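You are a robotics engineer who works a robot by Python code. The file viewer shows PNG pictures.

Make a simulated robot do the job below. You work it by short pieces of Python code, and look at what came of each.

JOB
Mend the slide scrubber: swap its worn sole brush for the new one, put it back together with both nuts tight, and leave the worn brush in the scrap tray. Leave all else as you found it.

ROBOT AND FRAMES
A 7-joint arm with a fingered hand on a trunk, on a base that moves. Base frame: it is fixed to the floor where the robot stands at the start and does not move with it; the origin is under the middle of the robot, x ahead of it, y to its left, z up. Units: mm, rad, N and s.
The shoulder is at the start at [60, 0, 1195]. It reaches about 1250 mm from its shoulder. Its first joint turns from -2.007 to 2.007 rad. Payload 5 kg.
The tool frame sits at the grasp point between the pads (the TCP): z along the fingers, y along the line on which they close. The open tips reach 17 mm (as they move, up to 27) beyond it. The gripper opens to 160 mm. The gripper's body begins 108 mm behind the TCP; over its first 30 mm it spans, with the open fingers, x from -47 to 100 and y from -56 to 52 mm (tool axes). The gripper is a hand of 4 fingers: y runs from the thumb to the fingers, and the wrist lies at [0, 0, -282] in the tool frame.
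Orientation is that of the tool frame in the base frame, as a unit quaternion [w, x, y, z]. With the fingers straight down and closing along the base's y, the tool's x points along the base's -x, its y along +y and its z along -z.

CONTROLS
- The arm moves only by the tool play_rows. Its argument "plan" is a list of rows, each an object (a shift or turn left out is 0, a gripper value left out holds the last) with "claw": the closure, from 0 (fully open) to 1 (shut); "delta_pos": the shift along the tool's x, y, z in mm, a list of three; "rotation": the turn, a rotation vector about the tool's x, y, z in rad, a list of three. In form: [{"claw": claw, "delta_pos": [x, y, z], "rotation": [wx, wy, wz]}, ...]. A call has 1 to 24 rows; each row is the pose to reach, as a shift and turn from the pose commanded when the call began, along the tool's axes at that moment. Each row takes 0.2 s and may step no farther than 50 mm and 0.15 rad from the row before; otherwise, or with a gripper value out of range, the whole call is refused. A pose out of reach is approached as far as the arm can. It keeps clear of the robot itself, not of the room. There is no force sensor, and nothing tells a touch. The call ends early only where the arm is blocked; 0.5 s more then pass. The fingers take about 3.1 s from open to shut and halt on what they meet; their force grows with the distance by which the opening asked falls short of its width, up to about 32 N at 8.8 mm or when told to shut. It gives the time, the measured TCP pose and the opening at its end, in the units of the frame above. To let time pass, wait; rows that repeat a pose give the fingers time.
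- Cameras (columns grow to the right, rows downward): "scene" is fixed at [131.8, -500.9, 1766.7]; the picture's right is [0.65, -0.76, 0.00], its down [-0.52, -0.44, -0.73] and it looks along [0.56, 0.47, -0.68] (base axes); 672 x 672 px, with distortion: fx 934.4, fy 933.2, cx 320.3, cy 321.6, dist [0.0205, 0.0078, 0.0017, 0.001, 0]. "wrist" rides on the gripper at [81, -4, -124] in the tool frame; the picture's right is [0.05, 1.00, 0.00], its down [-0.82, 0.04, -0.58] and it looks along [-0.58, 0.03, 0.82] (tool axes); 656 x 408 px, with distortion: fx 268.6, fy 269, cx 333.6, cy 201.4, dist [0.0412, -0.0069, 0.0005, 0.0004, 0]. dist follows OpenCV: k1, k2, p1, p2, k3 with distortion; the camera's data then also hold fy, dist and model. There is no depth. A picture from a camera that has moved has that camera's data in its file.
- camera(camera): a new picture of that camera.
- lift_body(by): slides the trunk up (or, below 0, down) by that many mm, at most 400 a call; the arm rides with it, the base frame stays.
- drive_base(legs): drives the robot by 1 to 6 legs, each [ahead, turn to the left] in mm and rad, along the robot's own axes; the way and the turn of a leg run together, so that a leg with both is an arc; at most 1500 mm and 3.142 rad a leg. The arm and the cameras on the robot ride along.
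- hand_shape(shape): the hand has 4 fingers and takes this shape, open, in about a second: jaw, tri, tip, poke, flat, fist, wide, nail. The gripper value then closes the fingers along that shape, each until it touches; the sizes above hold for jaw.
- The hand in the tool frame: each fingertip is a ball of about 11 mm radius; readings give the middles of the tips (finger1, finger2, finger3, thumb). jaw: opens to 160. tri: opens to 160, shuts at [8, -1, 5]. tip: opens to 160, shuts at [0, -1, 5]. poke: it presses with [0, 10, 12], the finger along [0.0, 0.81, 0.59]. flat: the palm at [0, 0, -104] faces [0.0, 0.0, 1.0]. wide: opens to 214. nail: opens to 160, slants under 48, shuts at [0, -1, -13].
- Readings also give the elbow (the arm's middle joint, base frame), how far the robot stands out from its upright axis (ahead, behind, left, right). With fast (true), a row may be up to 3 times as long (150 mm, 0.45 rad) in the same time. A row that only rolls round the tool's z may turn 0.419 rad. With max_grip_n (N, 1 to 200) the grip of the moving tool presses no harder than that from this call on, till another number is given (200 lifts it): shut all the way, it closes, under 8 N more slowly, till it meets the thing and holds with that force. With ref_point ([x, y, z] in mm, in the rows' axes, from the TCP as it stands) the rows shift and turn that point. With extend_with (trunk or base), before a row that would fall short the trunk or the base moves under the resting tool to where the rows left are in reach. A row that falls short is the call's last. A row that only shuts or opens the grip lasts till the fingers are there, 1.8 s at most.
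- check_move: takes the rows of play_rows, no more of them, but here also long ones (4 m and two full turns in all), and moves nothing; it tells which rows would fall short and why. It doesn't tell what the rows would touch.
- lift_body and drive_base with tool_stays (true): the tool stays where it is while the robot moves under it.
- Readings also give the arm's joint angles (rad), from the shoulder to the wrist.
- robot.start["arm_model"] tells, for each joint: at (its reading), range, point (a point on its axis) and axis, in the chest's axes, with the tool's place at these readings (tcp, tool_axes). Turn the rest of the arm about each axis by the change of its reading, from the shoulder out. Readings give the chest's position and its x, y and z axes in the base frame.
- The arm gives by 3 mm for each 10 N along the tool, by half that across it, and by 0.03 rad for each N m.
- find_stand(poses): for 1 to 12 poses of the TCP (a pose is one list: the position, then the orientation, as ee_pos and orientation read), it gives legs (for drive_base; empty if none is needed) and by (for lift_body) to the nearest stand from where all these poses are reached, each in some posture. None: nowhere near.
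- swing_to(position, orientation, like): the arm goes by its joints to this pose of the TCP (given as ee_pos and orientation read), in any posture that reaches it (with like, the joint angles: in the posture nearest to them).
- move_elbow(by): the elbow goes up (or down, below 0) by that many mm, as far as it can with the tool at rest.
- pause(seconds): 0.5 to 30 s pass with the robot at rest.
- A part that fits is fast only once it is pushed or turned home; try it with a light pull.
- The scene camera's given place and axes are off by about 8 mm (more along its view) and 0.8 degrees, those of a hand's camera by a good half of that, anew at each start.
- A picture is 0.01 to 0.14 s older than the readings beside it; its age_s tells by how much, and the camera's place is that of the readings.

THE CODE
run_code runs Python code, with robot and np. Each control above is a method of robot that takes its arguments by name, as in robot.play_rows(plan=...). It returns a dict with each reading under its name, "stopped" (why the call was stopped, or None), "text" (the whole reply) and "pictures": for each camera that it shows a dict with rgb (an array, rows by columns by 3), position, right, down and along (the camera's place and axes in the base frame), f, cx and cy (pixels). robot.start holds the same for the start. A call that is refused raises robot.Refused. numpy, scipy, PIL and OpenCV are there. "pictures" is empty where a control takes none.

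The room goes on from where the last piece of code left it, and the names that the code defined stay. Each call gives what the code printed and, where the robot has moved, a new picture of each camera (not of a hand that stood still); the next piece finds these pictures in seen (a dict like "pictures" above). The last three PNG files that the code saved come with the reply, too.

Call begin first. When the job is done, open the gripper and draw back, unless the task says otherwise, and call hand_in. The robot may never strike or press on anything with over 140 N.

Request:
begin()

```text
The code runs in /workdir/runs/start0.
time_s: 0.0
ee_pos: [505.2, 164.3, 1054.0]
orientation: [0.0, 0.0, 1.0, 0.0]
width: 160.0
shape: jaw
fingertips: [[30.1, 90.7, 6.5], [0.3, 90.3, 7.1], [-29.4, 90.0, 7.1], [0.0, -92.2, 5.0]]
joint angles: [0.133, 0.262, 0.541, 2.246, -0.213, 0.681, -1.012]
elbow: [223.1, 0.1, 1667.6]
trunk travel left (down, up): [-550.0, 440.0]
robot x, y, heading: [-0.1, -0.3, 0.001]
stands out: [574.0, 310.0, 350.0, 350.0]
chest position: [-0.1, -1.3, 1194.6]
chest axes: [[1.0, 0.0, -0.0001], [0.0, 1.0, -0.0001], [0.0001, 0.0001, 1.0]]
at 0 s; pictures: scene, wrist
```

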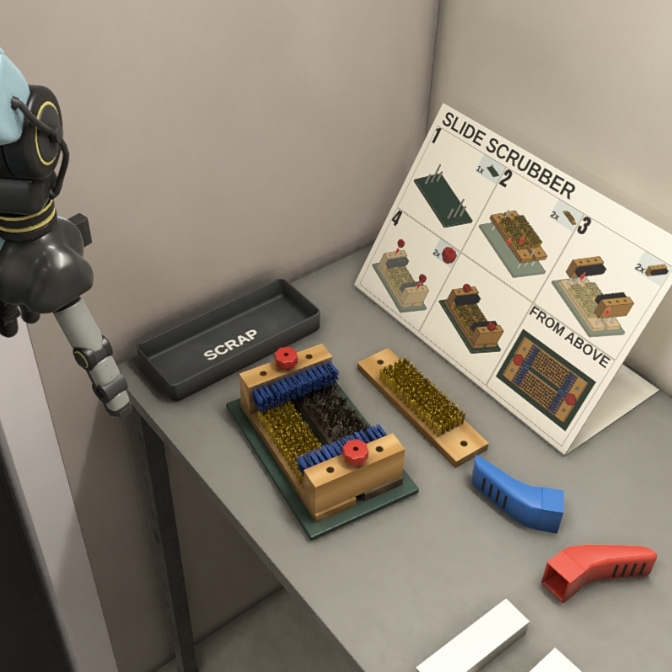

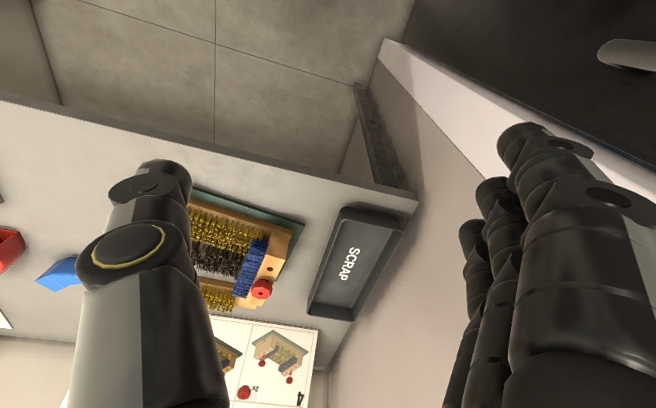

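```python
import cv2, numpy as np
from PIL import Image
s=robot.start
print(s.keys())
for k,v in s['pictures'].items():
    print(k,{a:b for a,b in v.items() if a!='rgb'})
print(s['arm_model'])
im=s['pictures']['scene']['rgb']
Image.fromarray(im[90:460,350:672]).resize((1288,1480),Image.LANCZOS).save('a.png')
Image.fromarray(im[320:550,210:500]).resize((1450,1150),Image.LANCZOS).save('b.png')
```

```text
dict_keys(['stopped', 'text', 'time_s', 'ee_pos', 'orientation', 'width', 'shape', 'fingertips', 'joint angles', 'elbow', 'trunk travel left (down, up)', 'robot x, y, heading', 'stands out', 'chest position', 'chest axes', 'pictures', 'arm_model'])
scene {'position': array([ 131.8, -500.9, 1766.7]), 'right': array([ 0.647 , -0.7625,  0.    ]), 'down': array([-0.5185, -0.4399, -0.7333]), 'along': array([ 0.5591,  0.4744, -0.6799]), 'f': 934.4, 'cx': 320.3, 'cy': 321.6, 'fy': 933.2, 'dist': array([0.0205, 0.0078, 0.0017, 0.001 , 0.    ]), 'model': 'radial', 'age_s': 0.119}
wrist {'position': array([ 423.2,  160.3, 1178.4]), 'right': array([-5.070e-02,  9.988e-01,  1.000e-04]), 'down': array([0.8162, 0.0414, 0.5762]), 'along': array([ 0.5755,  0.0293, -0.8173]), 'f': 268.6, 'cx': 333.6, 'cy': 201.4, 'fy': 269.0, 'dist': array([ 0.0412, -0.0069,  0.0005,  0.0004,  0.    ]), 'model': 'radial', 'age_s': 0.106}
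{'at': [0.1323, 0.2625, 0.5407, 2.24589, -0.21258, 0.68068, -1.01142], 'range': [[-1.95477, 1.95477], [-0.31416, 2.70526], [-2.56563, 2.56563], [0.03491, 2.56563], [-2.86234, 2.86234], [-2.00713, 2.00713], [-3.00197, 3.00197]], 'point': [[59.9, -0.1, -99.9], [59.9, -0.1, 0.1], [98.5, -5.3, 144.7], [226.7, 0.1, 472.6], [338.0, 59.1, 384.5], [505.0, 163.9, 141.0], [505.0, 164.0, 71.0]], 'axis': [[0.0001, 0.0001, -1.0], [0.1319, 0.9913, 0.0001], [0.2572, -0.0343, 0.9657], [-0.3798, 0.9154, 0.1337], [0.533, 0.3346, -0.7771], [-0.5308, 0.8475, 0.0009], [-0.0004, 0.0008, -1.0]], 'slides': [False, False, False, False, False, False, False], 'tcp': [504.9, 164.1, -140.7], 'tool_axes': [[-1.0, -0.0002, 0.0004], [-0.0002, 1.0, 0.0008], [-0.0004, 0.0008, -1.0]]}
at 0 s; pictures: a.png, b.png
```

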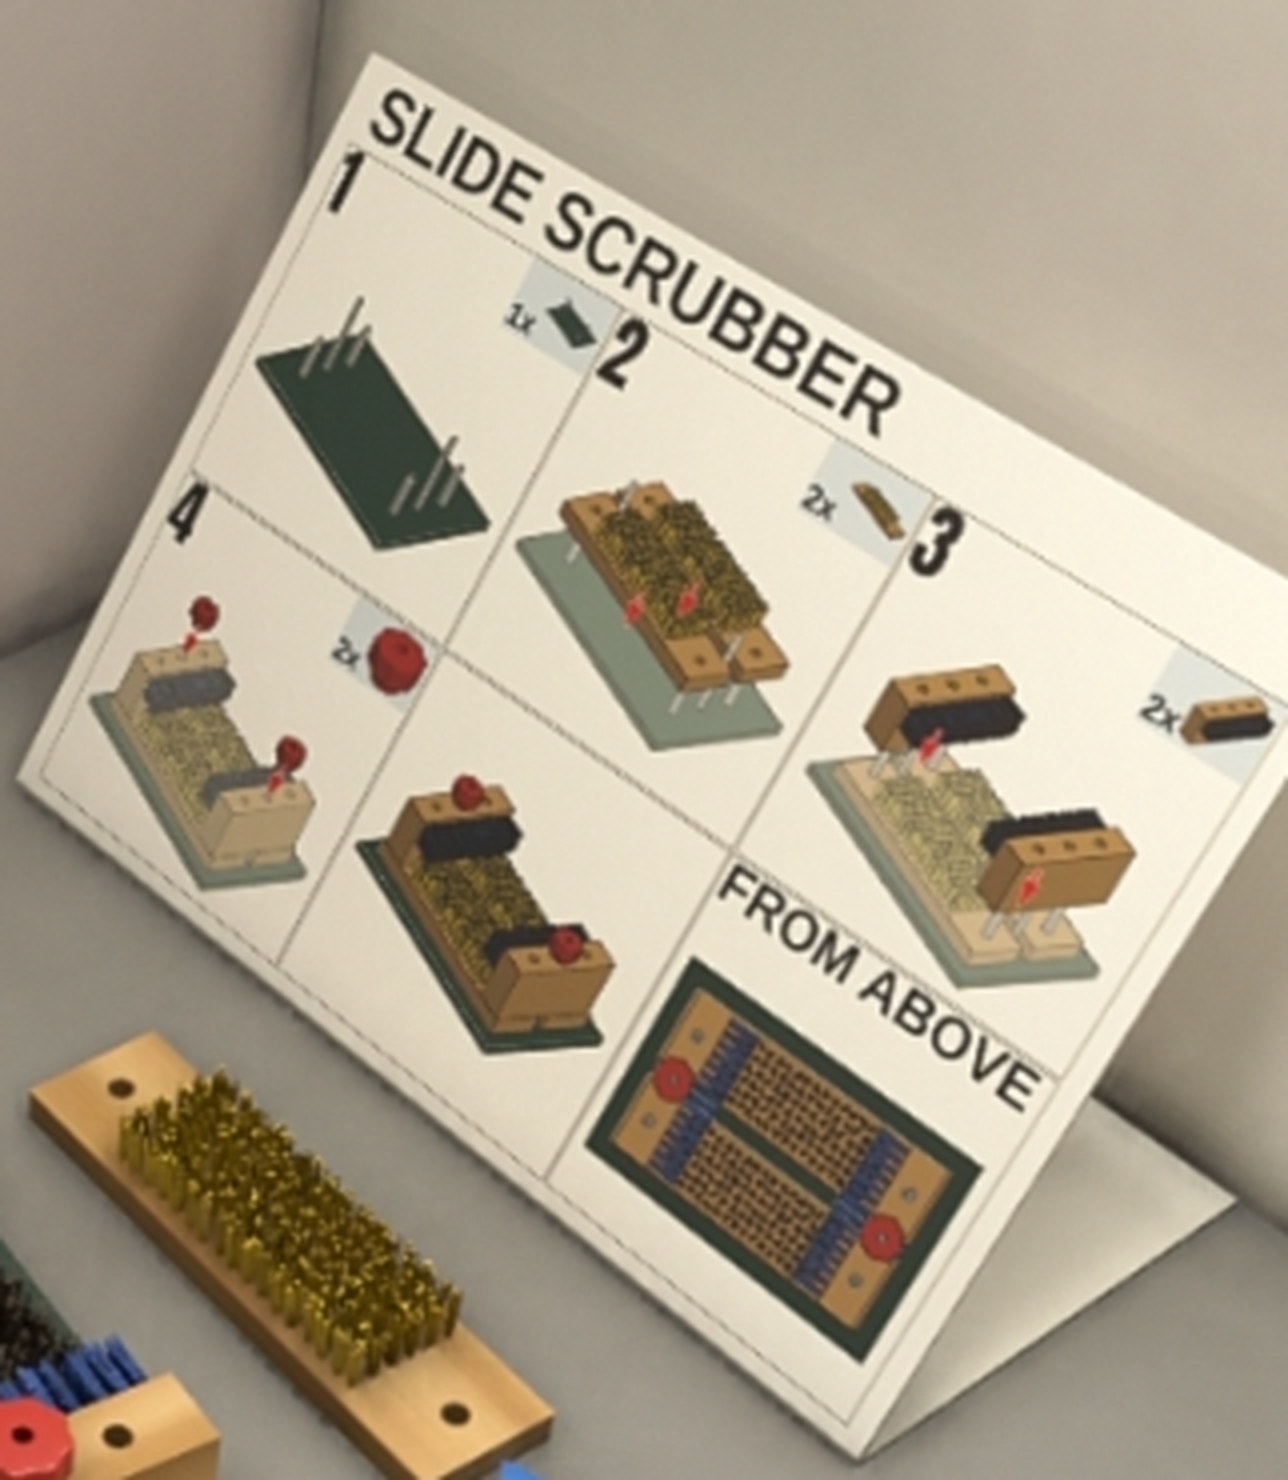

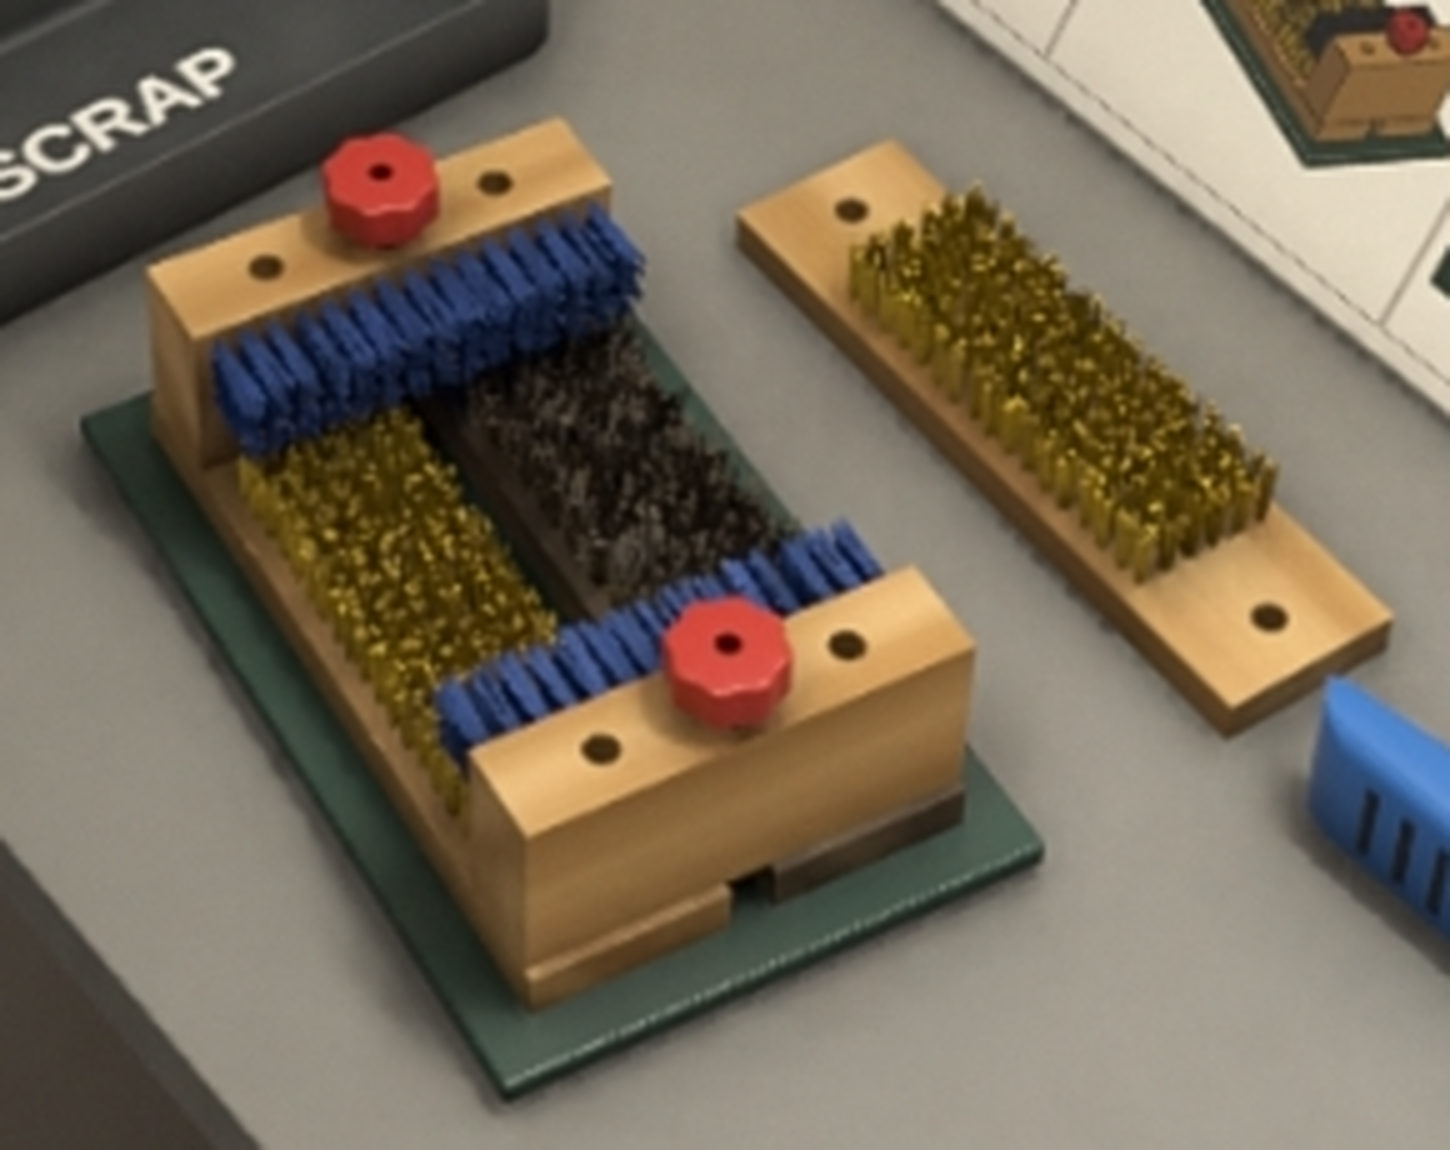

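```python
from scipy.spatial.transform import Rotation as Rot
def K(c): return np.array([[c['f'],0,c['cx']],[0,c.get('fy',c['f']),c['cy']],[0,0,1.]])
def CR(c):
    M=np.array([c['right'],c['down'],c['along']]).T
    u,_,vt=np.linalg.svd(M); return u@vt
def ray(c,uv):
    p=cv2.undistortPoints(np.array([[uv]],float),K(c),np.array(c['dist']))[0,0]
    d=CR(c)@np.array([p[0],p[1],1.]); return np.array(c['position'],float),d/np.linalg.norm(d)
def onz(c,uv,z):
    o,d=ray(c,uv); return o+d*(z-o[2])/d[2]
def proj(c,P):
    P=np.atleast_2d(np.array(P,float)); Q=(P-c['position'])@CR(c)
    return cv2.projectPoints(Q,np.zeros(3),np.zeros(3),K(c),np.array(c['dist']))[0][:,0]
def tri(obs):
    A=np.zeros((3,3));b=np.zeros(3);rs=[]
    for c,uv in obs:
        o,d=ray(c,uv);M=np.eye(3)-np.outer(d,d);A+=M;b+=M@o;rs.append((o,M))
    p=np.linalg.solve(A,b); return p,[round(float(np.linalg.norm(M@(p-o))),1) for o,M in rs]
def q2R(q): return Rot.from_quat([q[1],q[2],q[3],q[0]]).as_matrix()
def R2q(R):
    x,y,z,w=Rot.from_matrix(R).as_quat(); return [float(w),float(x),float(y),float(z)]
np.set_printoptions(precision=2,suppress=True,linewidth=150)
S0=s['pictures']['scene'];W0=s['pictures']['wrist']
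def crop(c,box,k,name,grid=0):
    x0,y0,x1,y1=box
    im=c['rgb'] if isinstance(c,dict) else c
    I=cv2.resize(np.ascontiguousarray(im[y0:y1,x0:x1]),None,fx=k,fy=k,interpolation=cv2.INTER_CUBIC)
    if grid:
        for x in range((x0+grid-1)//grid*grid,x1,grid):
            X=int((x-x0+.5)*k); cv2.line(I,(X,0),(X,10),(255,255,0),1); cv2.putText(I,str(x),(X-12,22),0,.4,(255,255,0),1)
        for y in range((y0+grid-1)//grid*grid,y1,grid):
            Y=int((y-y0+.5)*k); cv2.line(I,(0,Y),(10,Y),(255,255,0),1); cv2.putText(I,str(y),(12,Y+4),0,.4,(255,255,0),1)
    if name: Image.fromarray(I).save(name)
    return I
print(tri([(S0,(285.7,354.1)),(W0,(260,290))]))
print(tri([(S0,(262.7,373.1)),(W0,(270,268))]))
crop(W0,(170,170,430,408),5,'a.png',20)
```

```text
(array([741.78,  73.19, 940.15]), [3.6, 3.6])
(array([712.54,  85.59, 923.47]), [5.7, 5.7])
at 0 s; pictures: a.png
```

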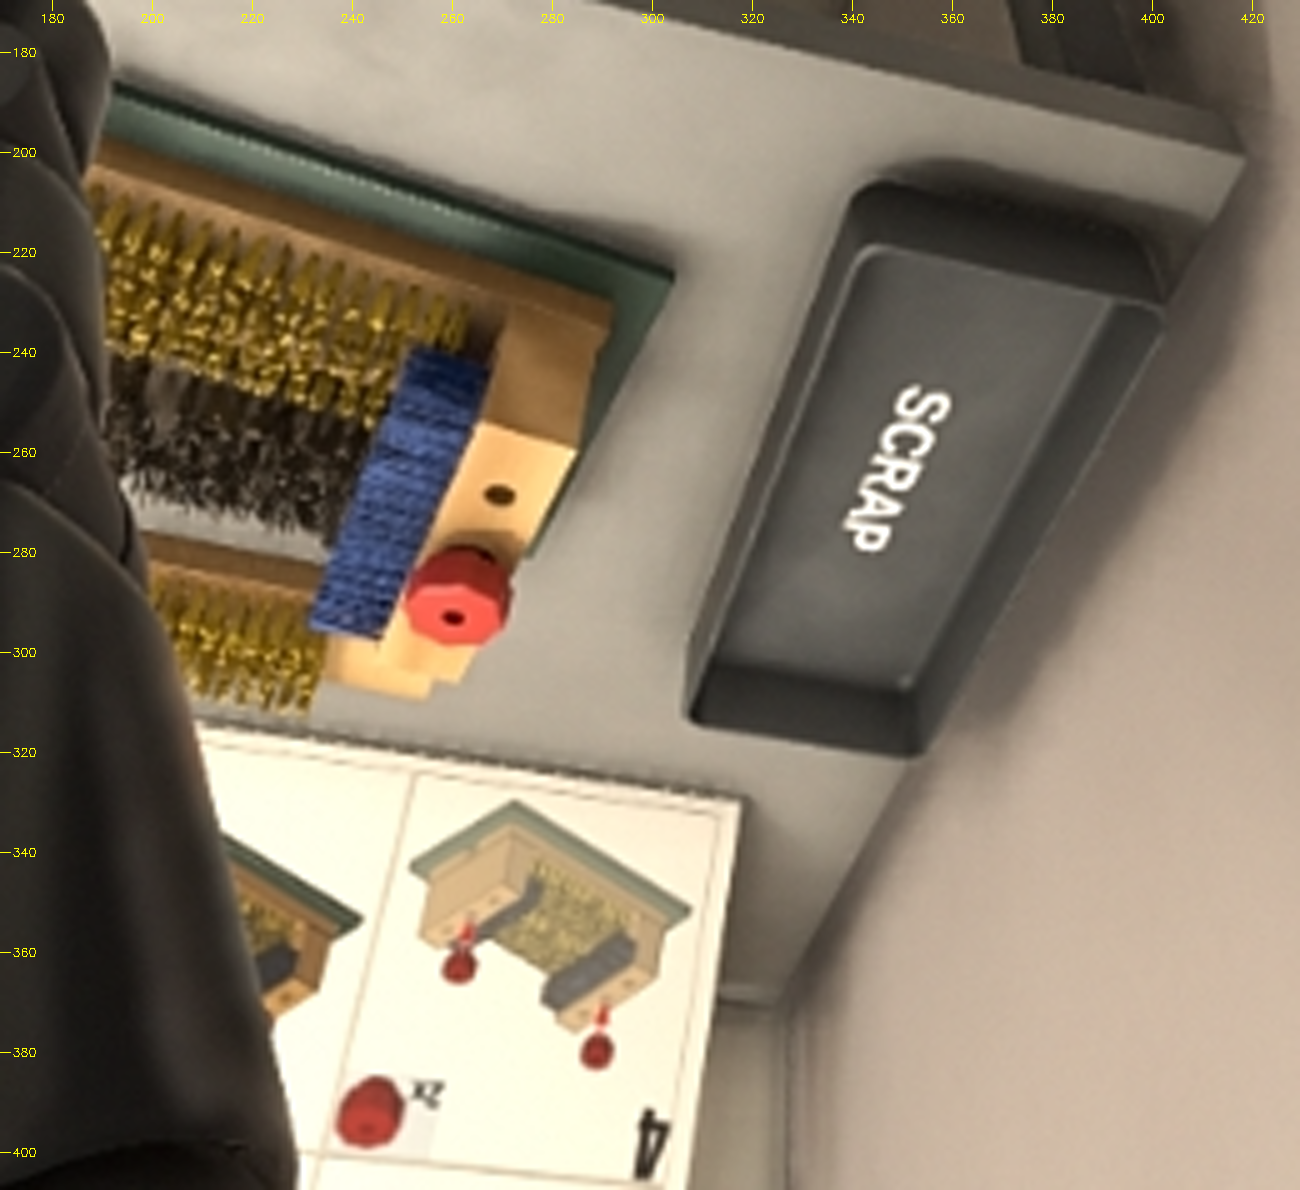

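```python
def sb(x,y): return (210+(x+.5)/5-.5,320+(y+.5)/5-.5)
def wa(x,y): return (170+(x+.5)/5-.5,170+(y+.5)/5-.5)
print('nut',tri([(S0,sb(380,172)),(W0,wa(453,617))]))
print('hole',tri([(S0,sb(266,267)),(W0,wa(499,495))]))
print('plate',tri([(S0,sb(82,418)),(W0,wa(674,278))]))
print('card',tri([(S0,(354.5,284.5)),(W0,wa(742,800))]))
print('blk',tri([(S0,sb(148,268)),(W0,wa(577,451))]))
zt=855
for n,uv in dict(tabcorner=(120,378),tabedge=(365,671),tray1=(137,346),tray2=(282,280),tray3=(320,311),tray4=(172,390),cardL=(354.5,284.5),cardR=(565,454),cardback=(658,390),pl1=sb(82,418),pl2=sb(508,1090),pl3=sb(1043,850),nb1=sb(738,240),nb2=sb(1228,735),nb3=sb(1390,645),blue=(480,485),blue2=(560,532),red=(545,590),red2=(655,570),white=(527,630),white2=(505,610)).items():
    print(n,onz(S0,uv,zt))
```

```text
nut (array([742.15,  73.41, 942.53]), [5.5, 5.5])
hole (array([712.17,  84.98, 924.63]), [5.9, 5.9])
plate (array([685.23, 127.85, 861.04]), [6.6, 6.6])
card (array([980.52, 152.61, 857.78]), [5.3, 5.3])
blk (array([692.87, 107.25, 925.03]), [6.3, 6.3])
tabcorner [621.86 268.66 855.  ]
tabedge [ 511.27 -238.48  855.  ]
tray1 [677.91 297.91 855.  ]
tray2 [914.58 239.04 855.  ]
tray3 [898.51 150.24 855.  ]
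tray4 [651.92 199.01 855.  ]
cardL [977.14 149.14 855.  ]
cardR [ 893.61 -252.83  855.  ]
cardback [1069.49 -292.04  855.  ]
pl1 [681.45 127.63 855.  ]
pl2 [596.7  -92.66 855.  ]
pl3 [ 731.19 -146.32  855.  ]
nb1 [843.67  37.22 855.  ]
nb2 [ 788.86 -160.44  855.  ]
nb3 [ 838.64 -175.19  855.  ]
blue [ 785.   -198.93  855.  ]
blue2 [ 788.22 -305.59  855.  ]
red [ 711.36 -330.68  855.  ]
red2 [ 812.51 -410.33  855.  ]
white [ 657.58 -340.36  855.  ]
white2 [ 662.41 -310.4   855.  ]
at 0 s; pictures: none, as the robot has not moved
```

```python
R0=np.diag([-1.,1,-1])
def Rz(a): return Rot.from_rotvec([0,0,a]).as_matrix()
def ORI(yaw_deg,pitch_deg=0,roll_deg=0): # pitch about tool y, roll about tool x
    return Rz(np.radians(yaw_deg))@R0@Rot.from_rotvec([0,np.radians(pitch_deg),0]).as_matrix()@Rot.from_rotvec([np.radians(roll_deg),0,0]).as_matrix()
class St: pass
st=St(); st.p=np.array(s['ee_pos'],float); st.R=q2R(s['orientation']); st.last=s; st.claw=0.
def yawof(R):
    M=R@R0.T; return np.degrees(np.arctan2(M[1,0]-M[0,1],M[0,0]+M[1,1]))
def rep(r,tag=''):
    st.last=r
    p=np.array(r['ee_pos']);R=q2R(r['orientation'])
    e=Rot.from_matrix(R@st.R.T).as_rotvec()
    print(tag,'t',r['time_s'],'p',p,'err',p-st.p,'rerr(mrad)',np.round(e*1000,1),'yaw %.1f'%yawof(R),'w',r['width'],'STOP '+str(r['stopped']) if r['stopped'] else '')
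def sync(r=None):
    r=r or st.last
    st.p=np.array(r['ee_pos'],float); st.R=q2R(r['orientation'])
def play(poses,quiet=False,**kw):
    # poses: list of (p,R,claw or None), absolute
    r=None
    for i in range(0,len(poses),24):
        ch=poses[i:i+24];plan=[]
        for p,R,c in ch:
            row={'delta_pos':[float(x) for x in st.R.T@(np.array(p)-st.p)],'rotation':[float(x) for x in Rot.from_matrix(st.R.T@R).as_rotvec()]}
            if c is not None: row['claw']=float(c); st.claw=float(c)
            plan.append(row)
        r=robot.play_rows(plan=plan,**kw)
        st.p=np.array(ch[-1][0],float); st.R=ch[-1][1]; st.last=r
        if r['stopped']:
            rep(r,'STOPPED'); print(r['text']); sync(r); raise RuntimeError('stopped')
    if not quiet: rep(r)
    return r
def go(p=None,R=None,claw=None,step=30,rstep=0.12,quiet=False,**kw):
    p=st.p.copy() if p is None else np.array(p,float); R=st.R if R is None else R
    rv=Rot.from_matrix(st.R.T@R).as_rotvec()
    n=int(max(1,np.ceil(np.linalg.norm(p-st.p)/step),np.ceil(np.linalg.norm(rv)/rstep)))
    poses=[(st.p+(p-st.p)*i/n,st.R@Rot.from_rotvec(rv*i/n).as_matrix(),claw) for i in range(1,n+1)]
    return play(poses,quiet,**kw)
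def rel(d,**kw): return go(st.p+np.array(d,float),**kw)
shots={}
def snap(name,cams=('wrist','scene')):
    out={}
    for c in cams:
        r=robot.camera(camera=c); pic=r['pictures'][c]
        pic['tp']=np.array(r['ee_pos']) if 'ee_pos' in r else np.array(st.last['ee_pos'])
        pic['tR']=q2R(r['orientation'] if 'orientation' in r else st.last['orientation'])
        out[c]=pic
    shots[name]=out; return out
r=go([620,10,1060],ORI(-21))
print(r['text'])
o=snap('v1'); print({k:v for k,v in o['wrist'].items() if k!='rgb'})
```

```text
t 2.0 p [ 620.3    9.9 1058.7] err [ 0.3 -0.1 -1.3] rerr(mrad) [ 0.4  2.  -1.6] yaw -21.1 w 160.0 
time_s: 2.0
ee_pos: [620.3, 9.9, 1058.7]
orientation: [-0.001, 0.183, 0.983, 0.0]
width: 160.0
shape: jaw
fingertips: [[29.3, 89.7, 6.2], [0.2, 89.7, 6.0], [-30.3, 90.3, 7.0], [0.0, -92.2, 5.0]]
joint angles: [0.297, 0.377, 0.375, 2.032, -0.194, 0.768, -1.009]
elbow: [275.5, -51.5, 1643.6]
joints allow a turn about the tool's z of: [5.236, -2.793]
trunk travel left (down, up): [-550.0, 440.0]
robot x, y, heading: [-0.1, -0.3, 0.001]
stands out: [696.0, 310.0, 350.0, 350.0]
chest position: [-0.3, -1.2, 1194.6]
chest axes: [[1.0, 0.0001, 0.0], [-0.0001, 1.0, -0.0002], [0.0, 0.0002, 1.0]]
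{'position': array([ 542.4,   36.7, 1184.7]), 'right': array([0.31, 0.95, 0.  ]), 'down': array([ 0.78, -0.25,  0.58]), 'along': array([ 0.55, -0.18, -0.82]), 'f': 268.6, 'cx': 333.6, 'cy': 201.4, 'fy': 269.0, 'dist': array([ 0.04, -0.01,  0.  ,  0.  ,  0.  ]), 'model': 'radial', 'age_s': 0.104, 'tp': array([ 620.3,    9.9, 1058.7]), 'tR': array([[-0.93,  0.36, -0.  ],
       [ 0.36,  0.93,  0.  ],
       [ 0.  , -0.  , -1.  ]])}
at 2 s; pictures: scene, wrist
```

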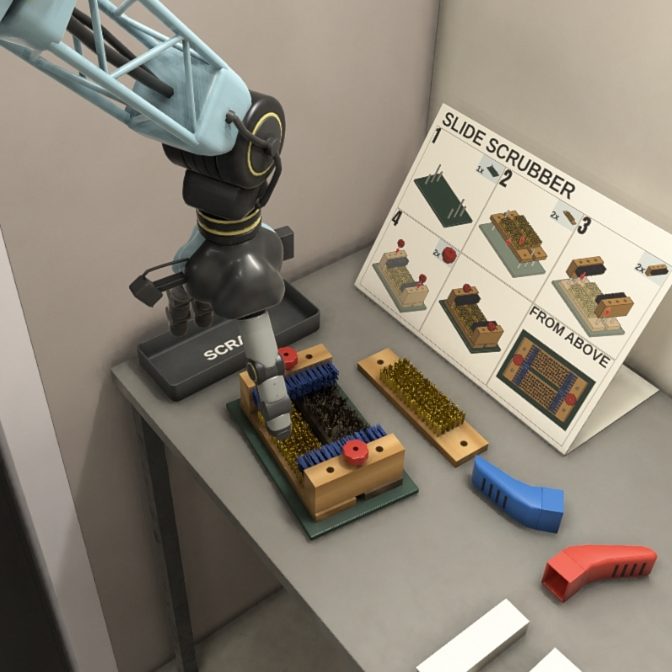

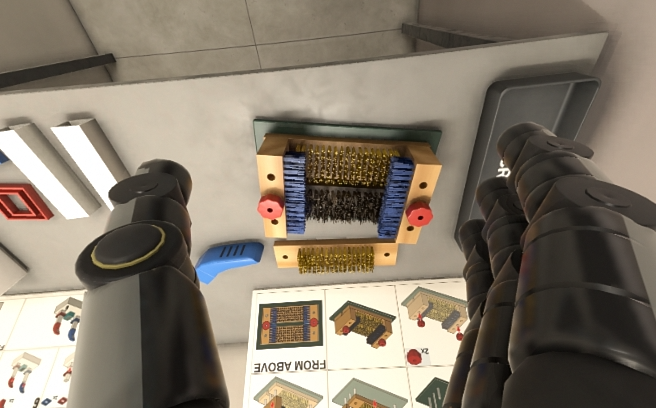

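```python
views={'v2':([680,-10,1005],ORI(-21)),'v3':([700,-40,1020],ORI(25)),'v4':([700,-60,1020],ORI(69)),'v5':([700,10,1020],ORI(-65)),'v6':([720,30,1020],ORI(-111)),'v7':([680,-10,1020],ORI(-21,20))}
for n,(p,R) in views.items():
    go(p,R); snap(n)
ims=[shots[n]['wrist']['rgb'] for n in views]
Image.fromarray(np.vstack([np.hstack(ims[i:i+2]) for i in (0,2,4)])).save('a.png')
```

```text
t 3.1 p [ 679.2   -9.2 1003.7] err [-0.8  0.8 -1.3] rerr(mrad) [-1.2  4.3 -1.6] yaw -21.1 w 160.0 
 t 5.0 p [ 700.8  -40.7 1020.6] err [ 0.8 -0.7  0.6] rerr(mrad) [-0.4  2.  -3.1] yaw 24.8 w 160.0 
 t 6.9 p [ 698.8  -59.5 1017.6] err [-1.2  0.5 -2.4] rerr(mrad) [-1.1  1.6  3.9] yaw 69.2 w 160.0 
 t 11.4 p [ 700.8   11.6 1019.2] err [ 0.8  1.6 -0.8] rerr(mrad) [ 5.5  1.2 -4.4] yaw -65.3 w 160.0 
 t 13.2 p [ 720.9   30.6 1019.2] err [ 0.9  0.6 -0.8] rerr(mrad) [4.9 3.4 1.1] yaw -110.9 w 160.0 
 t 16.5 p [ 680.2  -10.5 1021.4] err [ 0.2 -0.5  1.4] rerr(mrad) [1.7 2.3 2.7] yaw -20.8 w 160.0
at 16 s; pictures: scene, wrist, a.png
```

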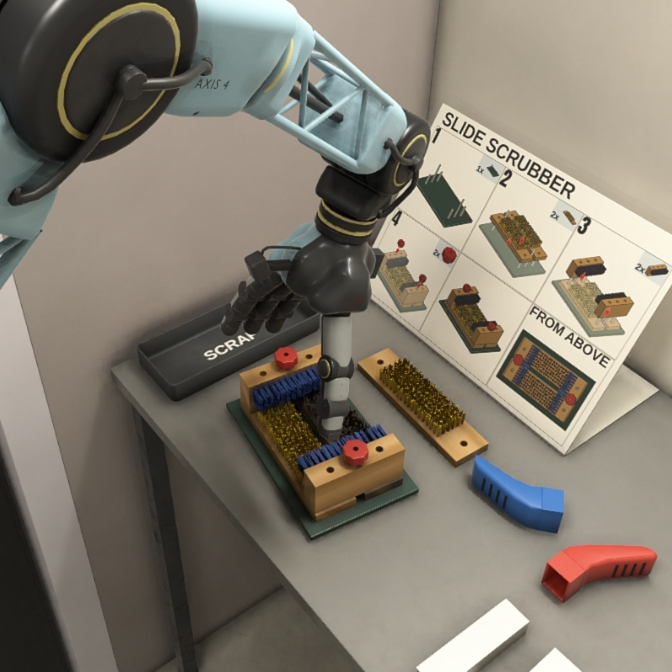

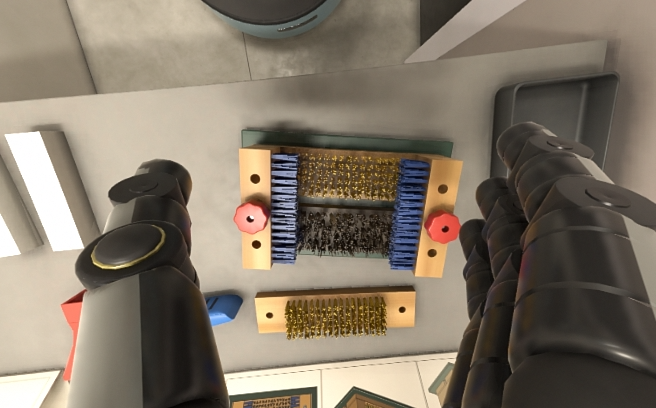

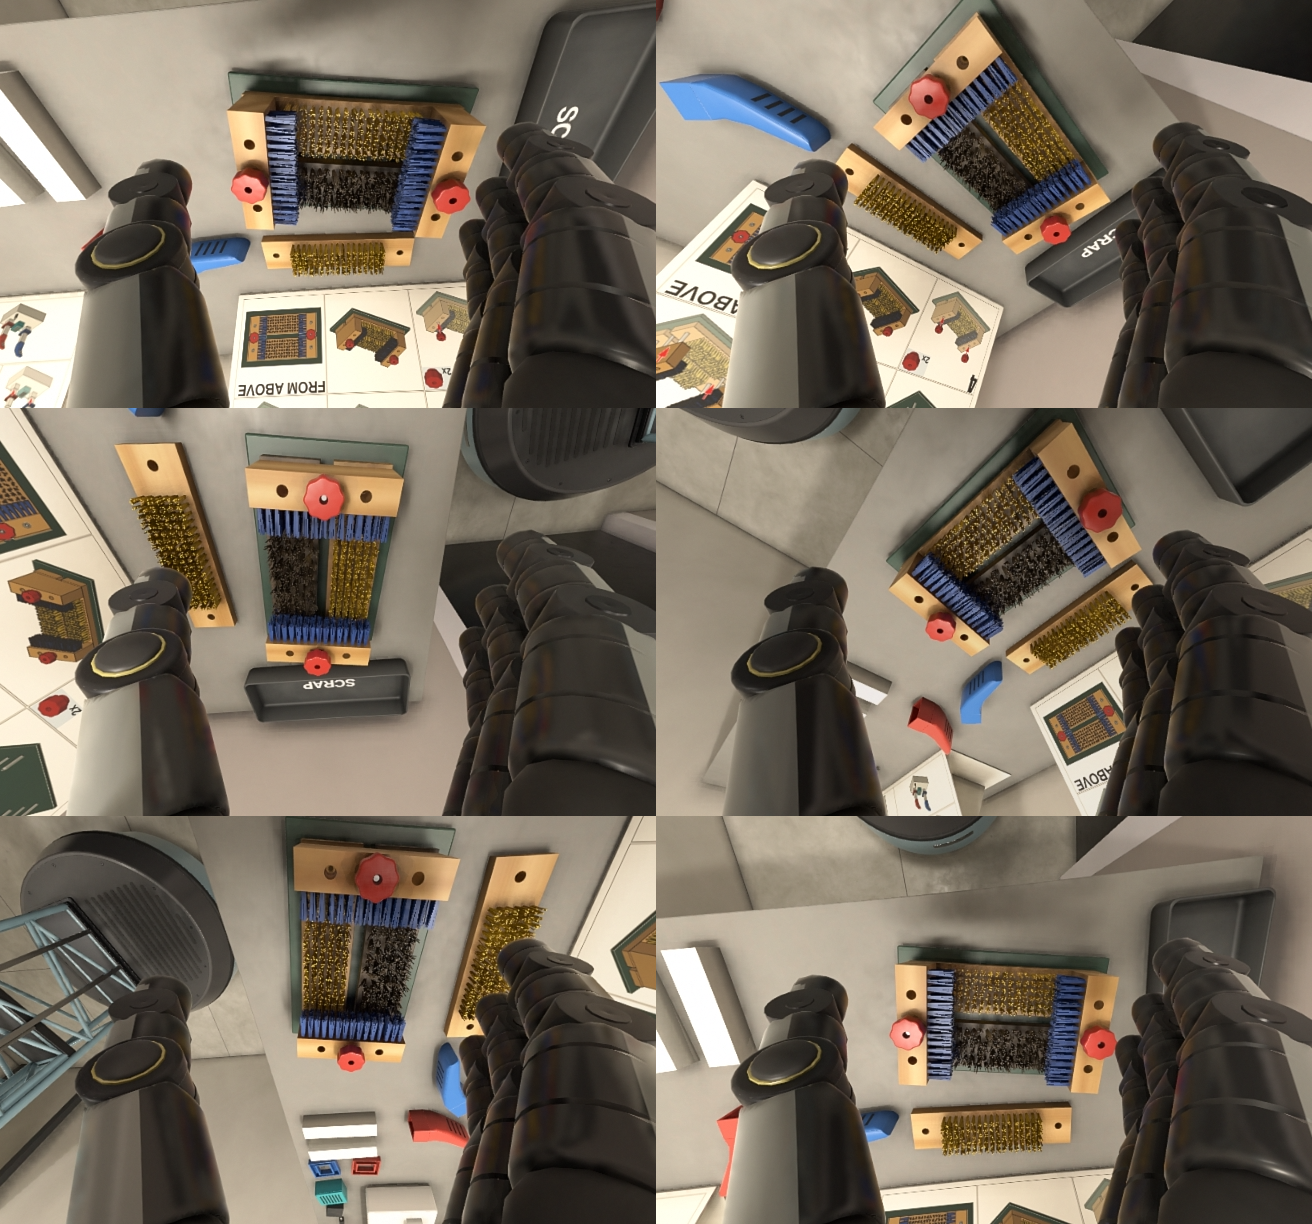

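```python
obs0={
'v1':dict(Rn=(271,177),RN=(270,210),Ln=(423,185),LN=(420,217),BR=(285,257),BL=(385,255)),
'v2':dict(Rn=(249,144),Rf=(257,208),RN=(248,190),Ln=(457,156),Lf=(439,217),LN=(452,201),BR=(276,255),BL=(395,252)),
'v3':dict(Rn=(306,62),Rf=(257,119),RN=(272,99),Ln=(423,206),Lf=(372,236),LN=(400,233),BR=(193,171),BL=(306,244)),
'v4':dict(Rn=(366,88),Rf=(282,83),RN=(323,91),Ln=(345,248),Lf=(291,246),LN=(317,258),BR=(152,57),BL=(213,209)),
'v5':dict(Ln=(417,63),Lf=(457,129),LN=(445,105),Rn=(262,197),Rf=(308,229),RN=(284,222),BR=(371,252),BL=(478,179)),
'v6':dict(Ln=(330,56),Lf=(418,63),LN=(376,63),Rn=(321,233),Rf=(379,237),RN=(351,246),BL=(520,61),BR=(468,211)),
'v7':dict(Rn=(255,179),Rf=(256,244),RN=(250,218),Ln=(442,189),Lf=(432,253),LN=(445,229),BR=(269,315),BL=(402,310))}
from scipy.ndimage import map_coordinates,gaussian_filter
def hole(c,uv,rmax=8,ch=0,sign=1,rmin=1.0):
    im=c['rgb'][:,:,ch].astype(float); uv=np.array(uv,float)
    for it in range(3):
        pts=[]
        for a in np.linspace(0,2*np.pi,36,endpoint=False):
            rr=np.arange(0,rmax+1,.1); d=np.array([np.cos(a),np.sin(a)])
            v=map_coordinates(im,[uv[1]+rr*d[1],uv[0]+rr*d[0]],order=3,prefilter=False)
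            g=sign*np.gradient(v); g[rr<rmin]=-9
            pts.append(uv+d*rr[np.argmax(g)])
        pts=np.array(pts,np.float32)
        keep=np.ones(len(pts),bool)
        for j in range(4):
            (cx,cy),(a,b),t=cv2.fitEllipse(pts[keep]); t=np.radians(t)
            q=(pts-[cx,cy])@np.array([[np.cos(t),-np.sin(t)],[np.sin(t),np.cos(t)]])
            e=np.abs(np.hypot(q[:,0]/(a/2),q[:,1]/(b/2))-1)
            keep=e<=max(np.percentile(e,75),.05)
        uv=np.array([cx,cy])
    return uv,(a,b,np.degrees(t))
def tile(c,uv,ell=None,h=12,k=6):
    M=np.array([[k,0,-k*(uv[0]-h)],[0,k,-k*(uv[1]-h)]],float)
    I=cv2.warpAffine(c['rgb'],M,(2*h*k,2*h*k),flags=cv2.INTER_CUBIC)
    if ell is not None: cv2.ellipse(I,((h*k,h*k),(ell[0]*k,ell[1]*k),ell[2]),(0,255,0),1)
    cv2.circle(I,(h*k,h*k),1,(0,255,255),-1); return I
obs={};rows=[]
names=['Ln','Lf','LN','Rn','Rf','RN','BL','BR']
for v in obs0:
    obs[v]={};row=[]
    for n in names:
        if n in obs0[v]:
            c=shots[v]['wrist']; big=obs0[v][n][1]<135
            uv,e=hole(c,obs0[v][n],(8 if big else 5.5) if n[1]!='N' else (6 if big else 4),rmin=3 if big else 1); obs[v][n]=uv; row.append(tile(c,uv,e))
        else: row.append(np.zeros((144,144,3),np.uint8))
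    rows.append(np.hstack(row))
Image.fromarray(np.vstack(rows)).save('a.png')
```

```text
at 16 s; pictures: a.png
```

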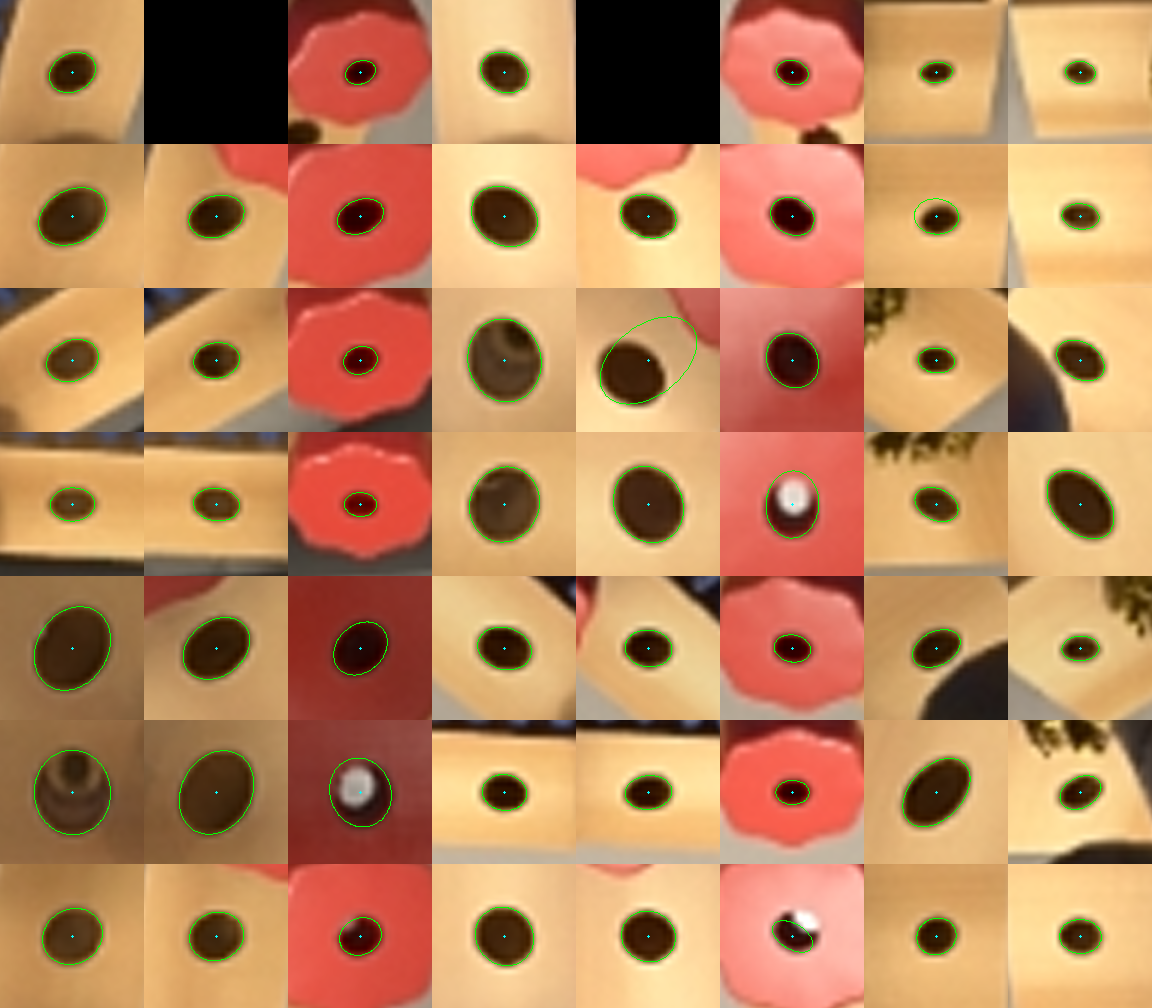

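```python
from scipy.optimize import least_squares
del obs['v2']['BL'],obs['v3']['Rf'],obs['v7']['RN']
c=shots['v1']['wrist']
for v in obs:
    c=shots[v]['wrist']; print(c['tR'].T@(c['position']-c['tp']), Rot.from_matrix(c['tR'].T@CR(c)).as_rotvec()*1000)
HEp=np.mean([shots[v]['wrist']['tR'].T@(shots[v]['wrist']['position']-shots[v]['wrist']['tp']) for v in obs],0)
HER=Rot.from_matrix([shots[v]['wrist']['tR'].T@CR(shots[v]['wrist']) for v in obs]).mean().as_matrix()
def corr(c,x,d=None):
    # camera with the mounting correction x (tool axes) and per-view pose correction d
    tR=c['tR'];p=c['position']+tR@x[:3];R=CR(c)@Rot.from_rotvec(x[3:6]/1000).as_matrix()
    if d is not None:
        D=Rot.from_rotvec(d[3:]/1000).as_matrix(); p=c['tp']+d[:3]+D@(p-c['tp']); R=D@R
    o=dict(c);o['position']=p;o['right'],o['down'],o['along']=R.T;return o
P0=np.array([tri([(shots[v]['wrist'],obs[v][n]) for v in obs if n in obs[v]])[0] for n in names])
print(P0)
vs=list(obs)
def res(x,sp=.3,sr=1.5):
    P=x[6:30].reshape(-1,3);D=x[30:].reshape(-1,6);out=[]
    for i,v in enumerate(vs):
        c=corr(shots[v]['wrist'],x[:6],D[i])
        for n in obs[v]: out+=list((proj(c,P[names.index(n)])[0]-obs[v][n])/.15)
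    return np.r_[out,x[:3]/4,x[3:6]/8,(D[:,:3]/sp).ravel(),(D[:,3:]/sr).ravel()]
f=least_squares(res,np.r_[np.zeros(6),P0.ravel(),np.zeros(6*len(vs))])
x=f.x;HX=x[:6];PP=dict(zip(names,x[6:30].reshape(-1,3)))
cov=np.linalg.inv(f.jac.T@f.jac);sd=np.sqrt(np.diag(cov))
print('HX',HX,sd[:6]);print(x[30:].reshape(-1,6));print('rms px',np.sqrt(np.mean(f.fun[:-6-6*len(vs)]**2))*.15)
for i,n in enumerate(names): print(n,PP[n],sd[6+3*i:9+3*i])
for a,b in [('Ln','Lf'),('Rn','Rf'),('Ln','Rn'),('Lf','Rf'),('LN','RN'),('BL','BR')]:
    d=PP[a]-PP[b];print(a,b,np.linalg.norm(d),np.degrees(np.arctan2(d[1],d[0])))
```

```text
[  82.57   -3.07 -125.84] [-492.47 -464.8  1466.05]
[  81.24   -4.28 -124.5 ] [-494.11 -464.15 1465.71]
[  80.03   -2.38 -124.65] [-490.44 -464.86 1463.96]
[  81.8    -4.4  -125.87] [-489.65 -466.61 1465.82]
[  82.85   -4.91 -124.05] [-494.8  -467.08 1463.49]
[  81.59   -4.8  -124.8 ] [-493.01 -465.93 1468.96]
[  81.72   -3.32 -123.93] [-489.84 -466.52 1466.55]
[[ 732.39   84.18  916.13]
 [ 793.83   59.64  916.65]
 [ 763.2    72.02  935.38]
 [ 667.52  -80.67  914.94]
 [ 729.3  -105.35  914.95]
 [ 698.26  -92.83  934.06]
 [ 896.89   17.47  856.64]
 [ 849.26 -152.39  855.26]]
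HX [ 0.68 -1.44  3.31 -3.7  -0.22 -1.03] [0.65 0.51 1.21 1.11 2.2  3.28]
[[-0.24 -0.11  0.17  0.21  0.33  1.77]
 [ 0.56 -0.52  0.2   0.53  1.14 -0.5 ]
 [-1.16 -0.52 -0.54 -0.06  0.51  0.14]
 [ 0.5   0.44  0.17  0.51 -0.73 -3.38]
 [ 0.24 -0.2   0.17 -2.26 -0.77  0.69]
 [-0.04  0.19  0.3   0.78 -0.19  3.81]
 [ 0.13  0.72 -0.47 -0.3   0.17 -2.48]]
rms px 0.1073894685588201
Ln [732.11  83.31 913.08] [0.42 0.51 1.11]
Lf [793.86  58.92 913.25] [0.52 0.5  1.13]
LN [763.06  71.3  932.02] [0.44 0.48 1.08]
Rn [667.13 -81.54 912.65] [0.39 0.41 1.11]
Rf [ 728.84 -105.81  912.98] [0.4  0.49 1.13]
RN [698.02 -93.9  931.58] [0.36 0.43 1.08]
BL [897.26  16.78 853.33] [0.97 0.76 1.36]
BR [ 848.88 -153.21  853.23] [0.91 0.9  1.37]
Ln Lf 66.3907385539193 158.45152476456786
Rn Rf 66.31970788293344 158.52547011980053
Ln Rn 177.18745117609853 68.48689657622307
Lf Rf 177.10149803754626 68.46371137998614
LN RN 177.54254418213384 68.51003545665262
BL BR 176.73570847483984 74.11388672101924
at 16 s; pictures: none, as the robot has not moved
```

```python
cmd=dict(views);cmd['v1']=([620,10,1060],ORI(-21))
def mk(c,p,R):
    o=dict(c);o['position']=np.array(p)+R@HEp;o['right'],o['down'],o['along']=(R@HER).T;return o
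for mode in ['file','ee','cmd']:
    cs={v:(shots[v]['wrist'] if mode=='file' else mk(shots[v]['wrist'],shots[v]['wrist']['tp'],shots[v]['wrist']['tR']) if mode=='ee' else mk(shots[v]['wrist'],*cmd[v])) for v in vs}
    def res2(x,sp=.7,sr=2.5):
        P=x[6:30].reshape(-1,3);D=x[30:].reshape(-1,6);out=[]
        for i,v in enumerate(vs):
            c=corr(cs[v],x[:6],D[i])
            for n in obs[v]: out+=list((proj(c,P[names.index(n)])[0]-obs[v][n])/.12)
        return np.r_[out,x[:3]/4,x[3:6]/8,(D[:,:3]/sp).ravel(),(D[:,3:]/sr).ravel()]
    f=least_squares(res2,np.r_[np.zeros(6),P0.ravel(),np.zeros(6*len(vs))])
    print(mode,f.cost,f.x[:6]);print(f.x[30:].reshape(-1,6));print(f.x[6:30].reshape(-1,3)[[2,5]])
r=robot.camera(camera='wrist');print(r['text'])
```

```text
file 35.63748612112136 [ 0.53 -0.94  2.65 -2.94 -2.54  0.97]
[[-0.25 -0.21  0.32  0.79  0.34  2.83]
 [ 0.72 -0.73  0.23  1.12  2.64  0.06]
 [-1.31 -0.74 -1.    0.97 -1.31 -0.15]
 [ 0.55  0.61  0.11 -0.72  0.03 -4.46]
 [ 0.2  -0.23  0.27 -2.77 -0.94  1.24]
 [ 0.08  0.21  0.77  1.35  0.22  4.13]
 [ 0.02  1.1  -0.69 -1.57 -0.68 -3.62]]
[[763.41  71.07 932.33]
 [697.74 -93.87 932.39]]
ee 44.87567659129546 [-1.65 -1.05  4.62 -2.36 -2.97  2.53]
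[[ 0.05  0.42  0.75  2.2   0.39  3.01]
 [ 1.09 -1.13  0.21  3.    2.18  0.5 ]
 [-1.17  0.62 -1.38  0.68 -0.86  1.59]
 [ 1.01 -0.75  0.93 -0.82 -1.89 -5.15]
 [-0.6  -0.05 -0.16 -4.48 -1.32  3.11]
 [-0.11 -0.25  0.88  1.17  0.59  1.06]
 [-0.26  1.14 -1.24 -1.82  0.86 -4.03]]
[[763.03  69.07 933.33]
 [698.   -93.39 933.32]]
cmd 28.449770493886493 [-0.47 -0.66  3.18 -0.09 -4.57  2.  ]
[[ 0.09  0.04  0.37  1.41 -0.66  1.88]
 [ 0.43 -0.94 -0.54  1.09  3.04 -0.4 ]
 [-0.02 -0.07 -0.1   0.62 -1.21 -1.08]
 [-0.2   0.15 -0.57 -1.57  0.23 -0.9 ]
 [-0.09  0.73 -0.32 -2.05 -3.27 -0.55]
 [-0.1  -0.21  0.71  1.74  2.14  2.76]
 [-0.11  0.3   0.45 -1.79 -0.4  -1.7 ]]
[[762.99  69.39 933.76]
 [697.53 -94.15 934.02]]
taken
at 16 s; pictures: none, as the robot has not moved
```

```python
def fused(c,cp,cR,w=(.6,.2,.2)):
    fR=CR(c)@HER.T; fp=c['position']-fR@HEp
    R=Rot.from_matrix([cR,c['tR'],fR]).mean(weights=w).as_matrix()
    pc=w[0]*(np.array(cp)+cR@HEp)+w[1]*(c['tp']+c['tR']@HEp)+w[2]*c['position']
    p=w[0]*np.array(cp)+w[1]*c['tp']+w[2]*fp
    o=mk(c,p,R);o['tp']=p;o['tR']=R;return o
cs={v:fused(shots[v]['wrist'],*cmd[v]) for v in vs}
def res2(x,sp=.4,sr=1.6):
    P=x[6:30].reshape(-1,3);D=x[30:].reshape(-1,6);out=[]
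    for i,v in enumerate(vs):
        c=corr(cs[v],x[:6],D[i])
        for n in obs[v]: out+=list((proj(c,P[names.index(n)])[0]-obs[v][n])/.12)
    return np.r_[out,x[:3]/4,x[3:6]/8,(D[:,:3]/sp).ravel(),(D[:,3:]/sr).ravel()]
f=least_squares(res2,np.r_[np.zeros(6),P0.ravel(),np.zeros(6*len(vs))])
x=f.x;HX=x[:6].copy();PP=dict(zip(names,x[6:30].reshape(-1,3)));print(f.cost,HX);print(x[30:].reshape(-1,6))
for n in names: print(n,PP[n])
CV={v:corr(cs[v],HX,x[30:].reshape(-1,6)[i]) for i,v in enumerate(vs)}
# scrubber frame: a = across (away from robot), b = along (to the left)
C0=np.mean([PP[n] for n in ('Ln','Lf','Rn','Rf')],0); d=PP['Ln']+PP['Lf']-PP['Rn']-PP['Rf']; YAW=np.degrees(np.arctan2(d[1],d[0]))-90
print(C0,YAW)
def W(a,b,z): return np.r_[(C0+Rz(np.radians(YAW))@np.array([a,b,0.]))[:2],z]
def L(P): q=Rz(np.radians(YAW)).T@(np.array(P)-C0); return np.array([q[0],q[1],P[2]])
for n in names: print(n,L(PP[n]))
# scene camera
so=dict(Ln=sb(266,267),Lf=sb(494,182),LN=sb(380,172),Rn=sb(601,748),Rf=sb(847,645),RN=sb(728,643),BL=sb(851,209),BR=sb(1269,617))
so={n:hole(S0,uv,4.5 if n[1]!='N' else 3.5)[0] for n,uv in so.items()}
def scorr(c,x):
    o=dict(c);o['position']=c['position']+x[:3];o['right'],o['down'],o['along']=(CR(c)@Rot.from_rotvec(x[3:]/1000).as_matrix()).T;return o
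g=least_squares(lambda x:np.r_[np.concatenate([(proj(scorr(S0,x),PP[n])[0]-so[n])/.25 for n in so]),x[:3]/10,x[3:]/14],np.zeros(6))
SX=g.x;print(SX,g.fun[:16]*.25);SC=scorr(S0,SX)
def ortho(c,z,box,k=4,name=None,grid=10):
    a0,a1,b0,b1=box # picture: up = +a, left = +b
    A,B=np.meshgrid(np.arange(a1,a0,-1/k),np.arange(b1,b0,-1/k),indexing='ij')
    Pw=np.stack([A.ravel(),B.ravel(),0*A.ravel()],1)@Rz(np.radians(YAW)).T+[C0[0],C0[1],z]
    Q=(Pw-c['position'])@CR(c);xx=Q[:,0]/Q[:,2];yy=Q[:,1]/Q[:,2];r2=xx*xx+yy*yy;k1,k2,p1,p2,_=c['dist']
    ff=1+k1*r2+k2*r2*r2
    u=c['f']*(xx*ff+2*p1*xx*yy+p2*(r2+2*xx*xx))+c['cx'];v=c['fy']*(yy*ff+p1*(r2+2*yy*yy)+2*p2*xx*yy)+c['cy']
    u[(Q[:,2]<=0)|(r2>4)]=-99
    I=cv2.remap(c['rgb'],u.reshape(A.shape).astype('f4'),v.reshape(A.shape).astype('f4'),cv2.INTER_CUBIC)
    if grid:
        for a in range(int(np.ceil(a0/grid))*grid,int(a1)+1,grid):
            for b in range(int(np.ceil(b0/grid))*grid,int(b1)+1,grid):
                cv2.circle(I,(int(round((b1-b)*k)),int(round((a1-a)*k))),1,(0,255,255),-1)
            if a%(2*grid)==0: cv2.putText(I,str(a),(2,int((a1-a)*k)+4),0,.4,(0,255,0),1)
        for b in range(int(np.ceil(b0/grid))*grid,int(b1)+1,grid):
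            if b%(2*grid)==0: cv2.putText(I,str(b),(int((b1-b)*k)-10,12),0,.4,(0,255,0),1)
    if name: Image.fromarray(I).save(name)
    return I
ortho(CV['v7'],C0[2],(-80,80,-130,130),5,'a.png')
ortho(CV['v7'],PP['BL'][2],(-90,220,-140,140),4,'b.png')
ortho(SC,845,(-200,320,-400,320),2,'c.png',grid=20)
```

```text
40.37745062462362 [-0.62 -0.83  4.18 -1.54 -3.59  2.17]
[[ 0.06  0.13  0.32  1.22 -0.32  1.96]
 [ 0.52 -0.84 -0.19  1.06  2.26 -0.4 ]
 [-0.54 -0.05 -0.38  0.47 -0.74 -0.18]
 [ 0.18  0.01 -0.07 -0.91 -0.44 -2.02]
 [-0.13  0.37 -0.14 -2.14 -1.95  0.38]
 [-0.13 -0.11  0.53  1.12  1.13  2.59]
 [ 0.03  0.49 -0.07 -1.17 -0.   -2.23]]
Ln [732.32  81.58 914.31]
Lf [793.47  57.15 914.43]
LN [762.97  69.55 933.09]
Rn [667.18 -81.43 914.3 ]
Rf [ 728.23 -105.73  914.56]
RN [697.7  -93.81 933.05]
BL [895.93  14.92 854.87]
BR [ 847.12 -153.4   855.  ]
[730.3  -12.11 914.4 ] -21.80457202154281
Ln [-32.92  87.74 914.31]
Lf [ 32.92  87.77 914.43]
LN [ -0.    87.95 933.09]
Rn [-32.85 -87.81 914.3 ]
Rf [ 32.85 -87.7  914.56]
RN [  0.08 -87.97 933.05]
BL [143.74  86.62 854.87]
BR [160.94 -87.8  855.  ]
[ -2.98  -0.08 -10.6   14.65  16.14  -2.33] [-0.    0.04  0.07 -0.02 -0.02 -0.05 -0.1  -0.01 -0.11 -0.05  0.16  0.17  0.08  0.02 -0.06 -0.11]
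at 16 s; pictures: a.png, b.png, c.png
```

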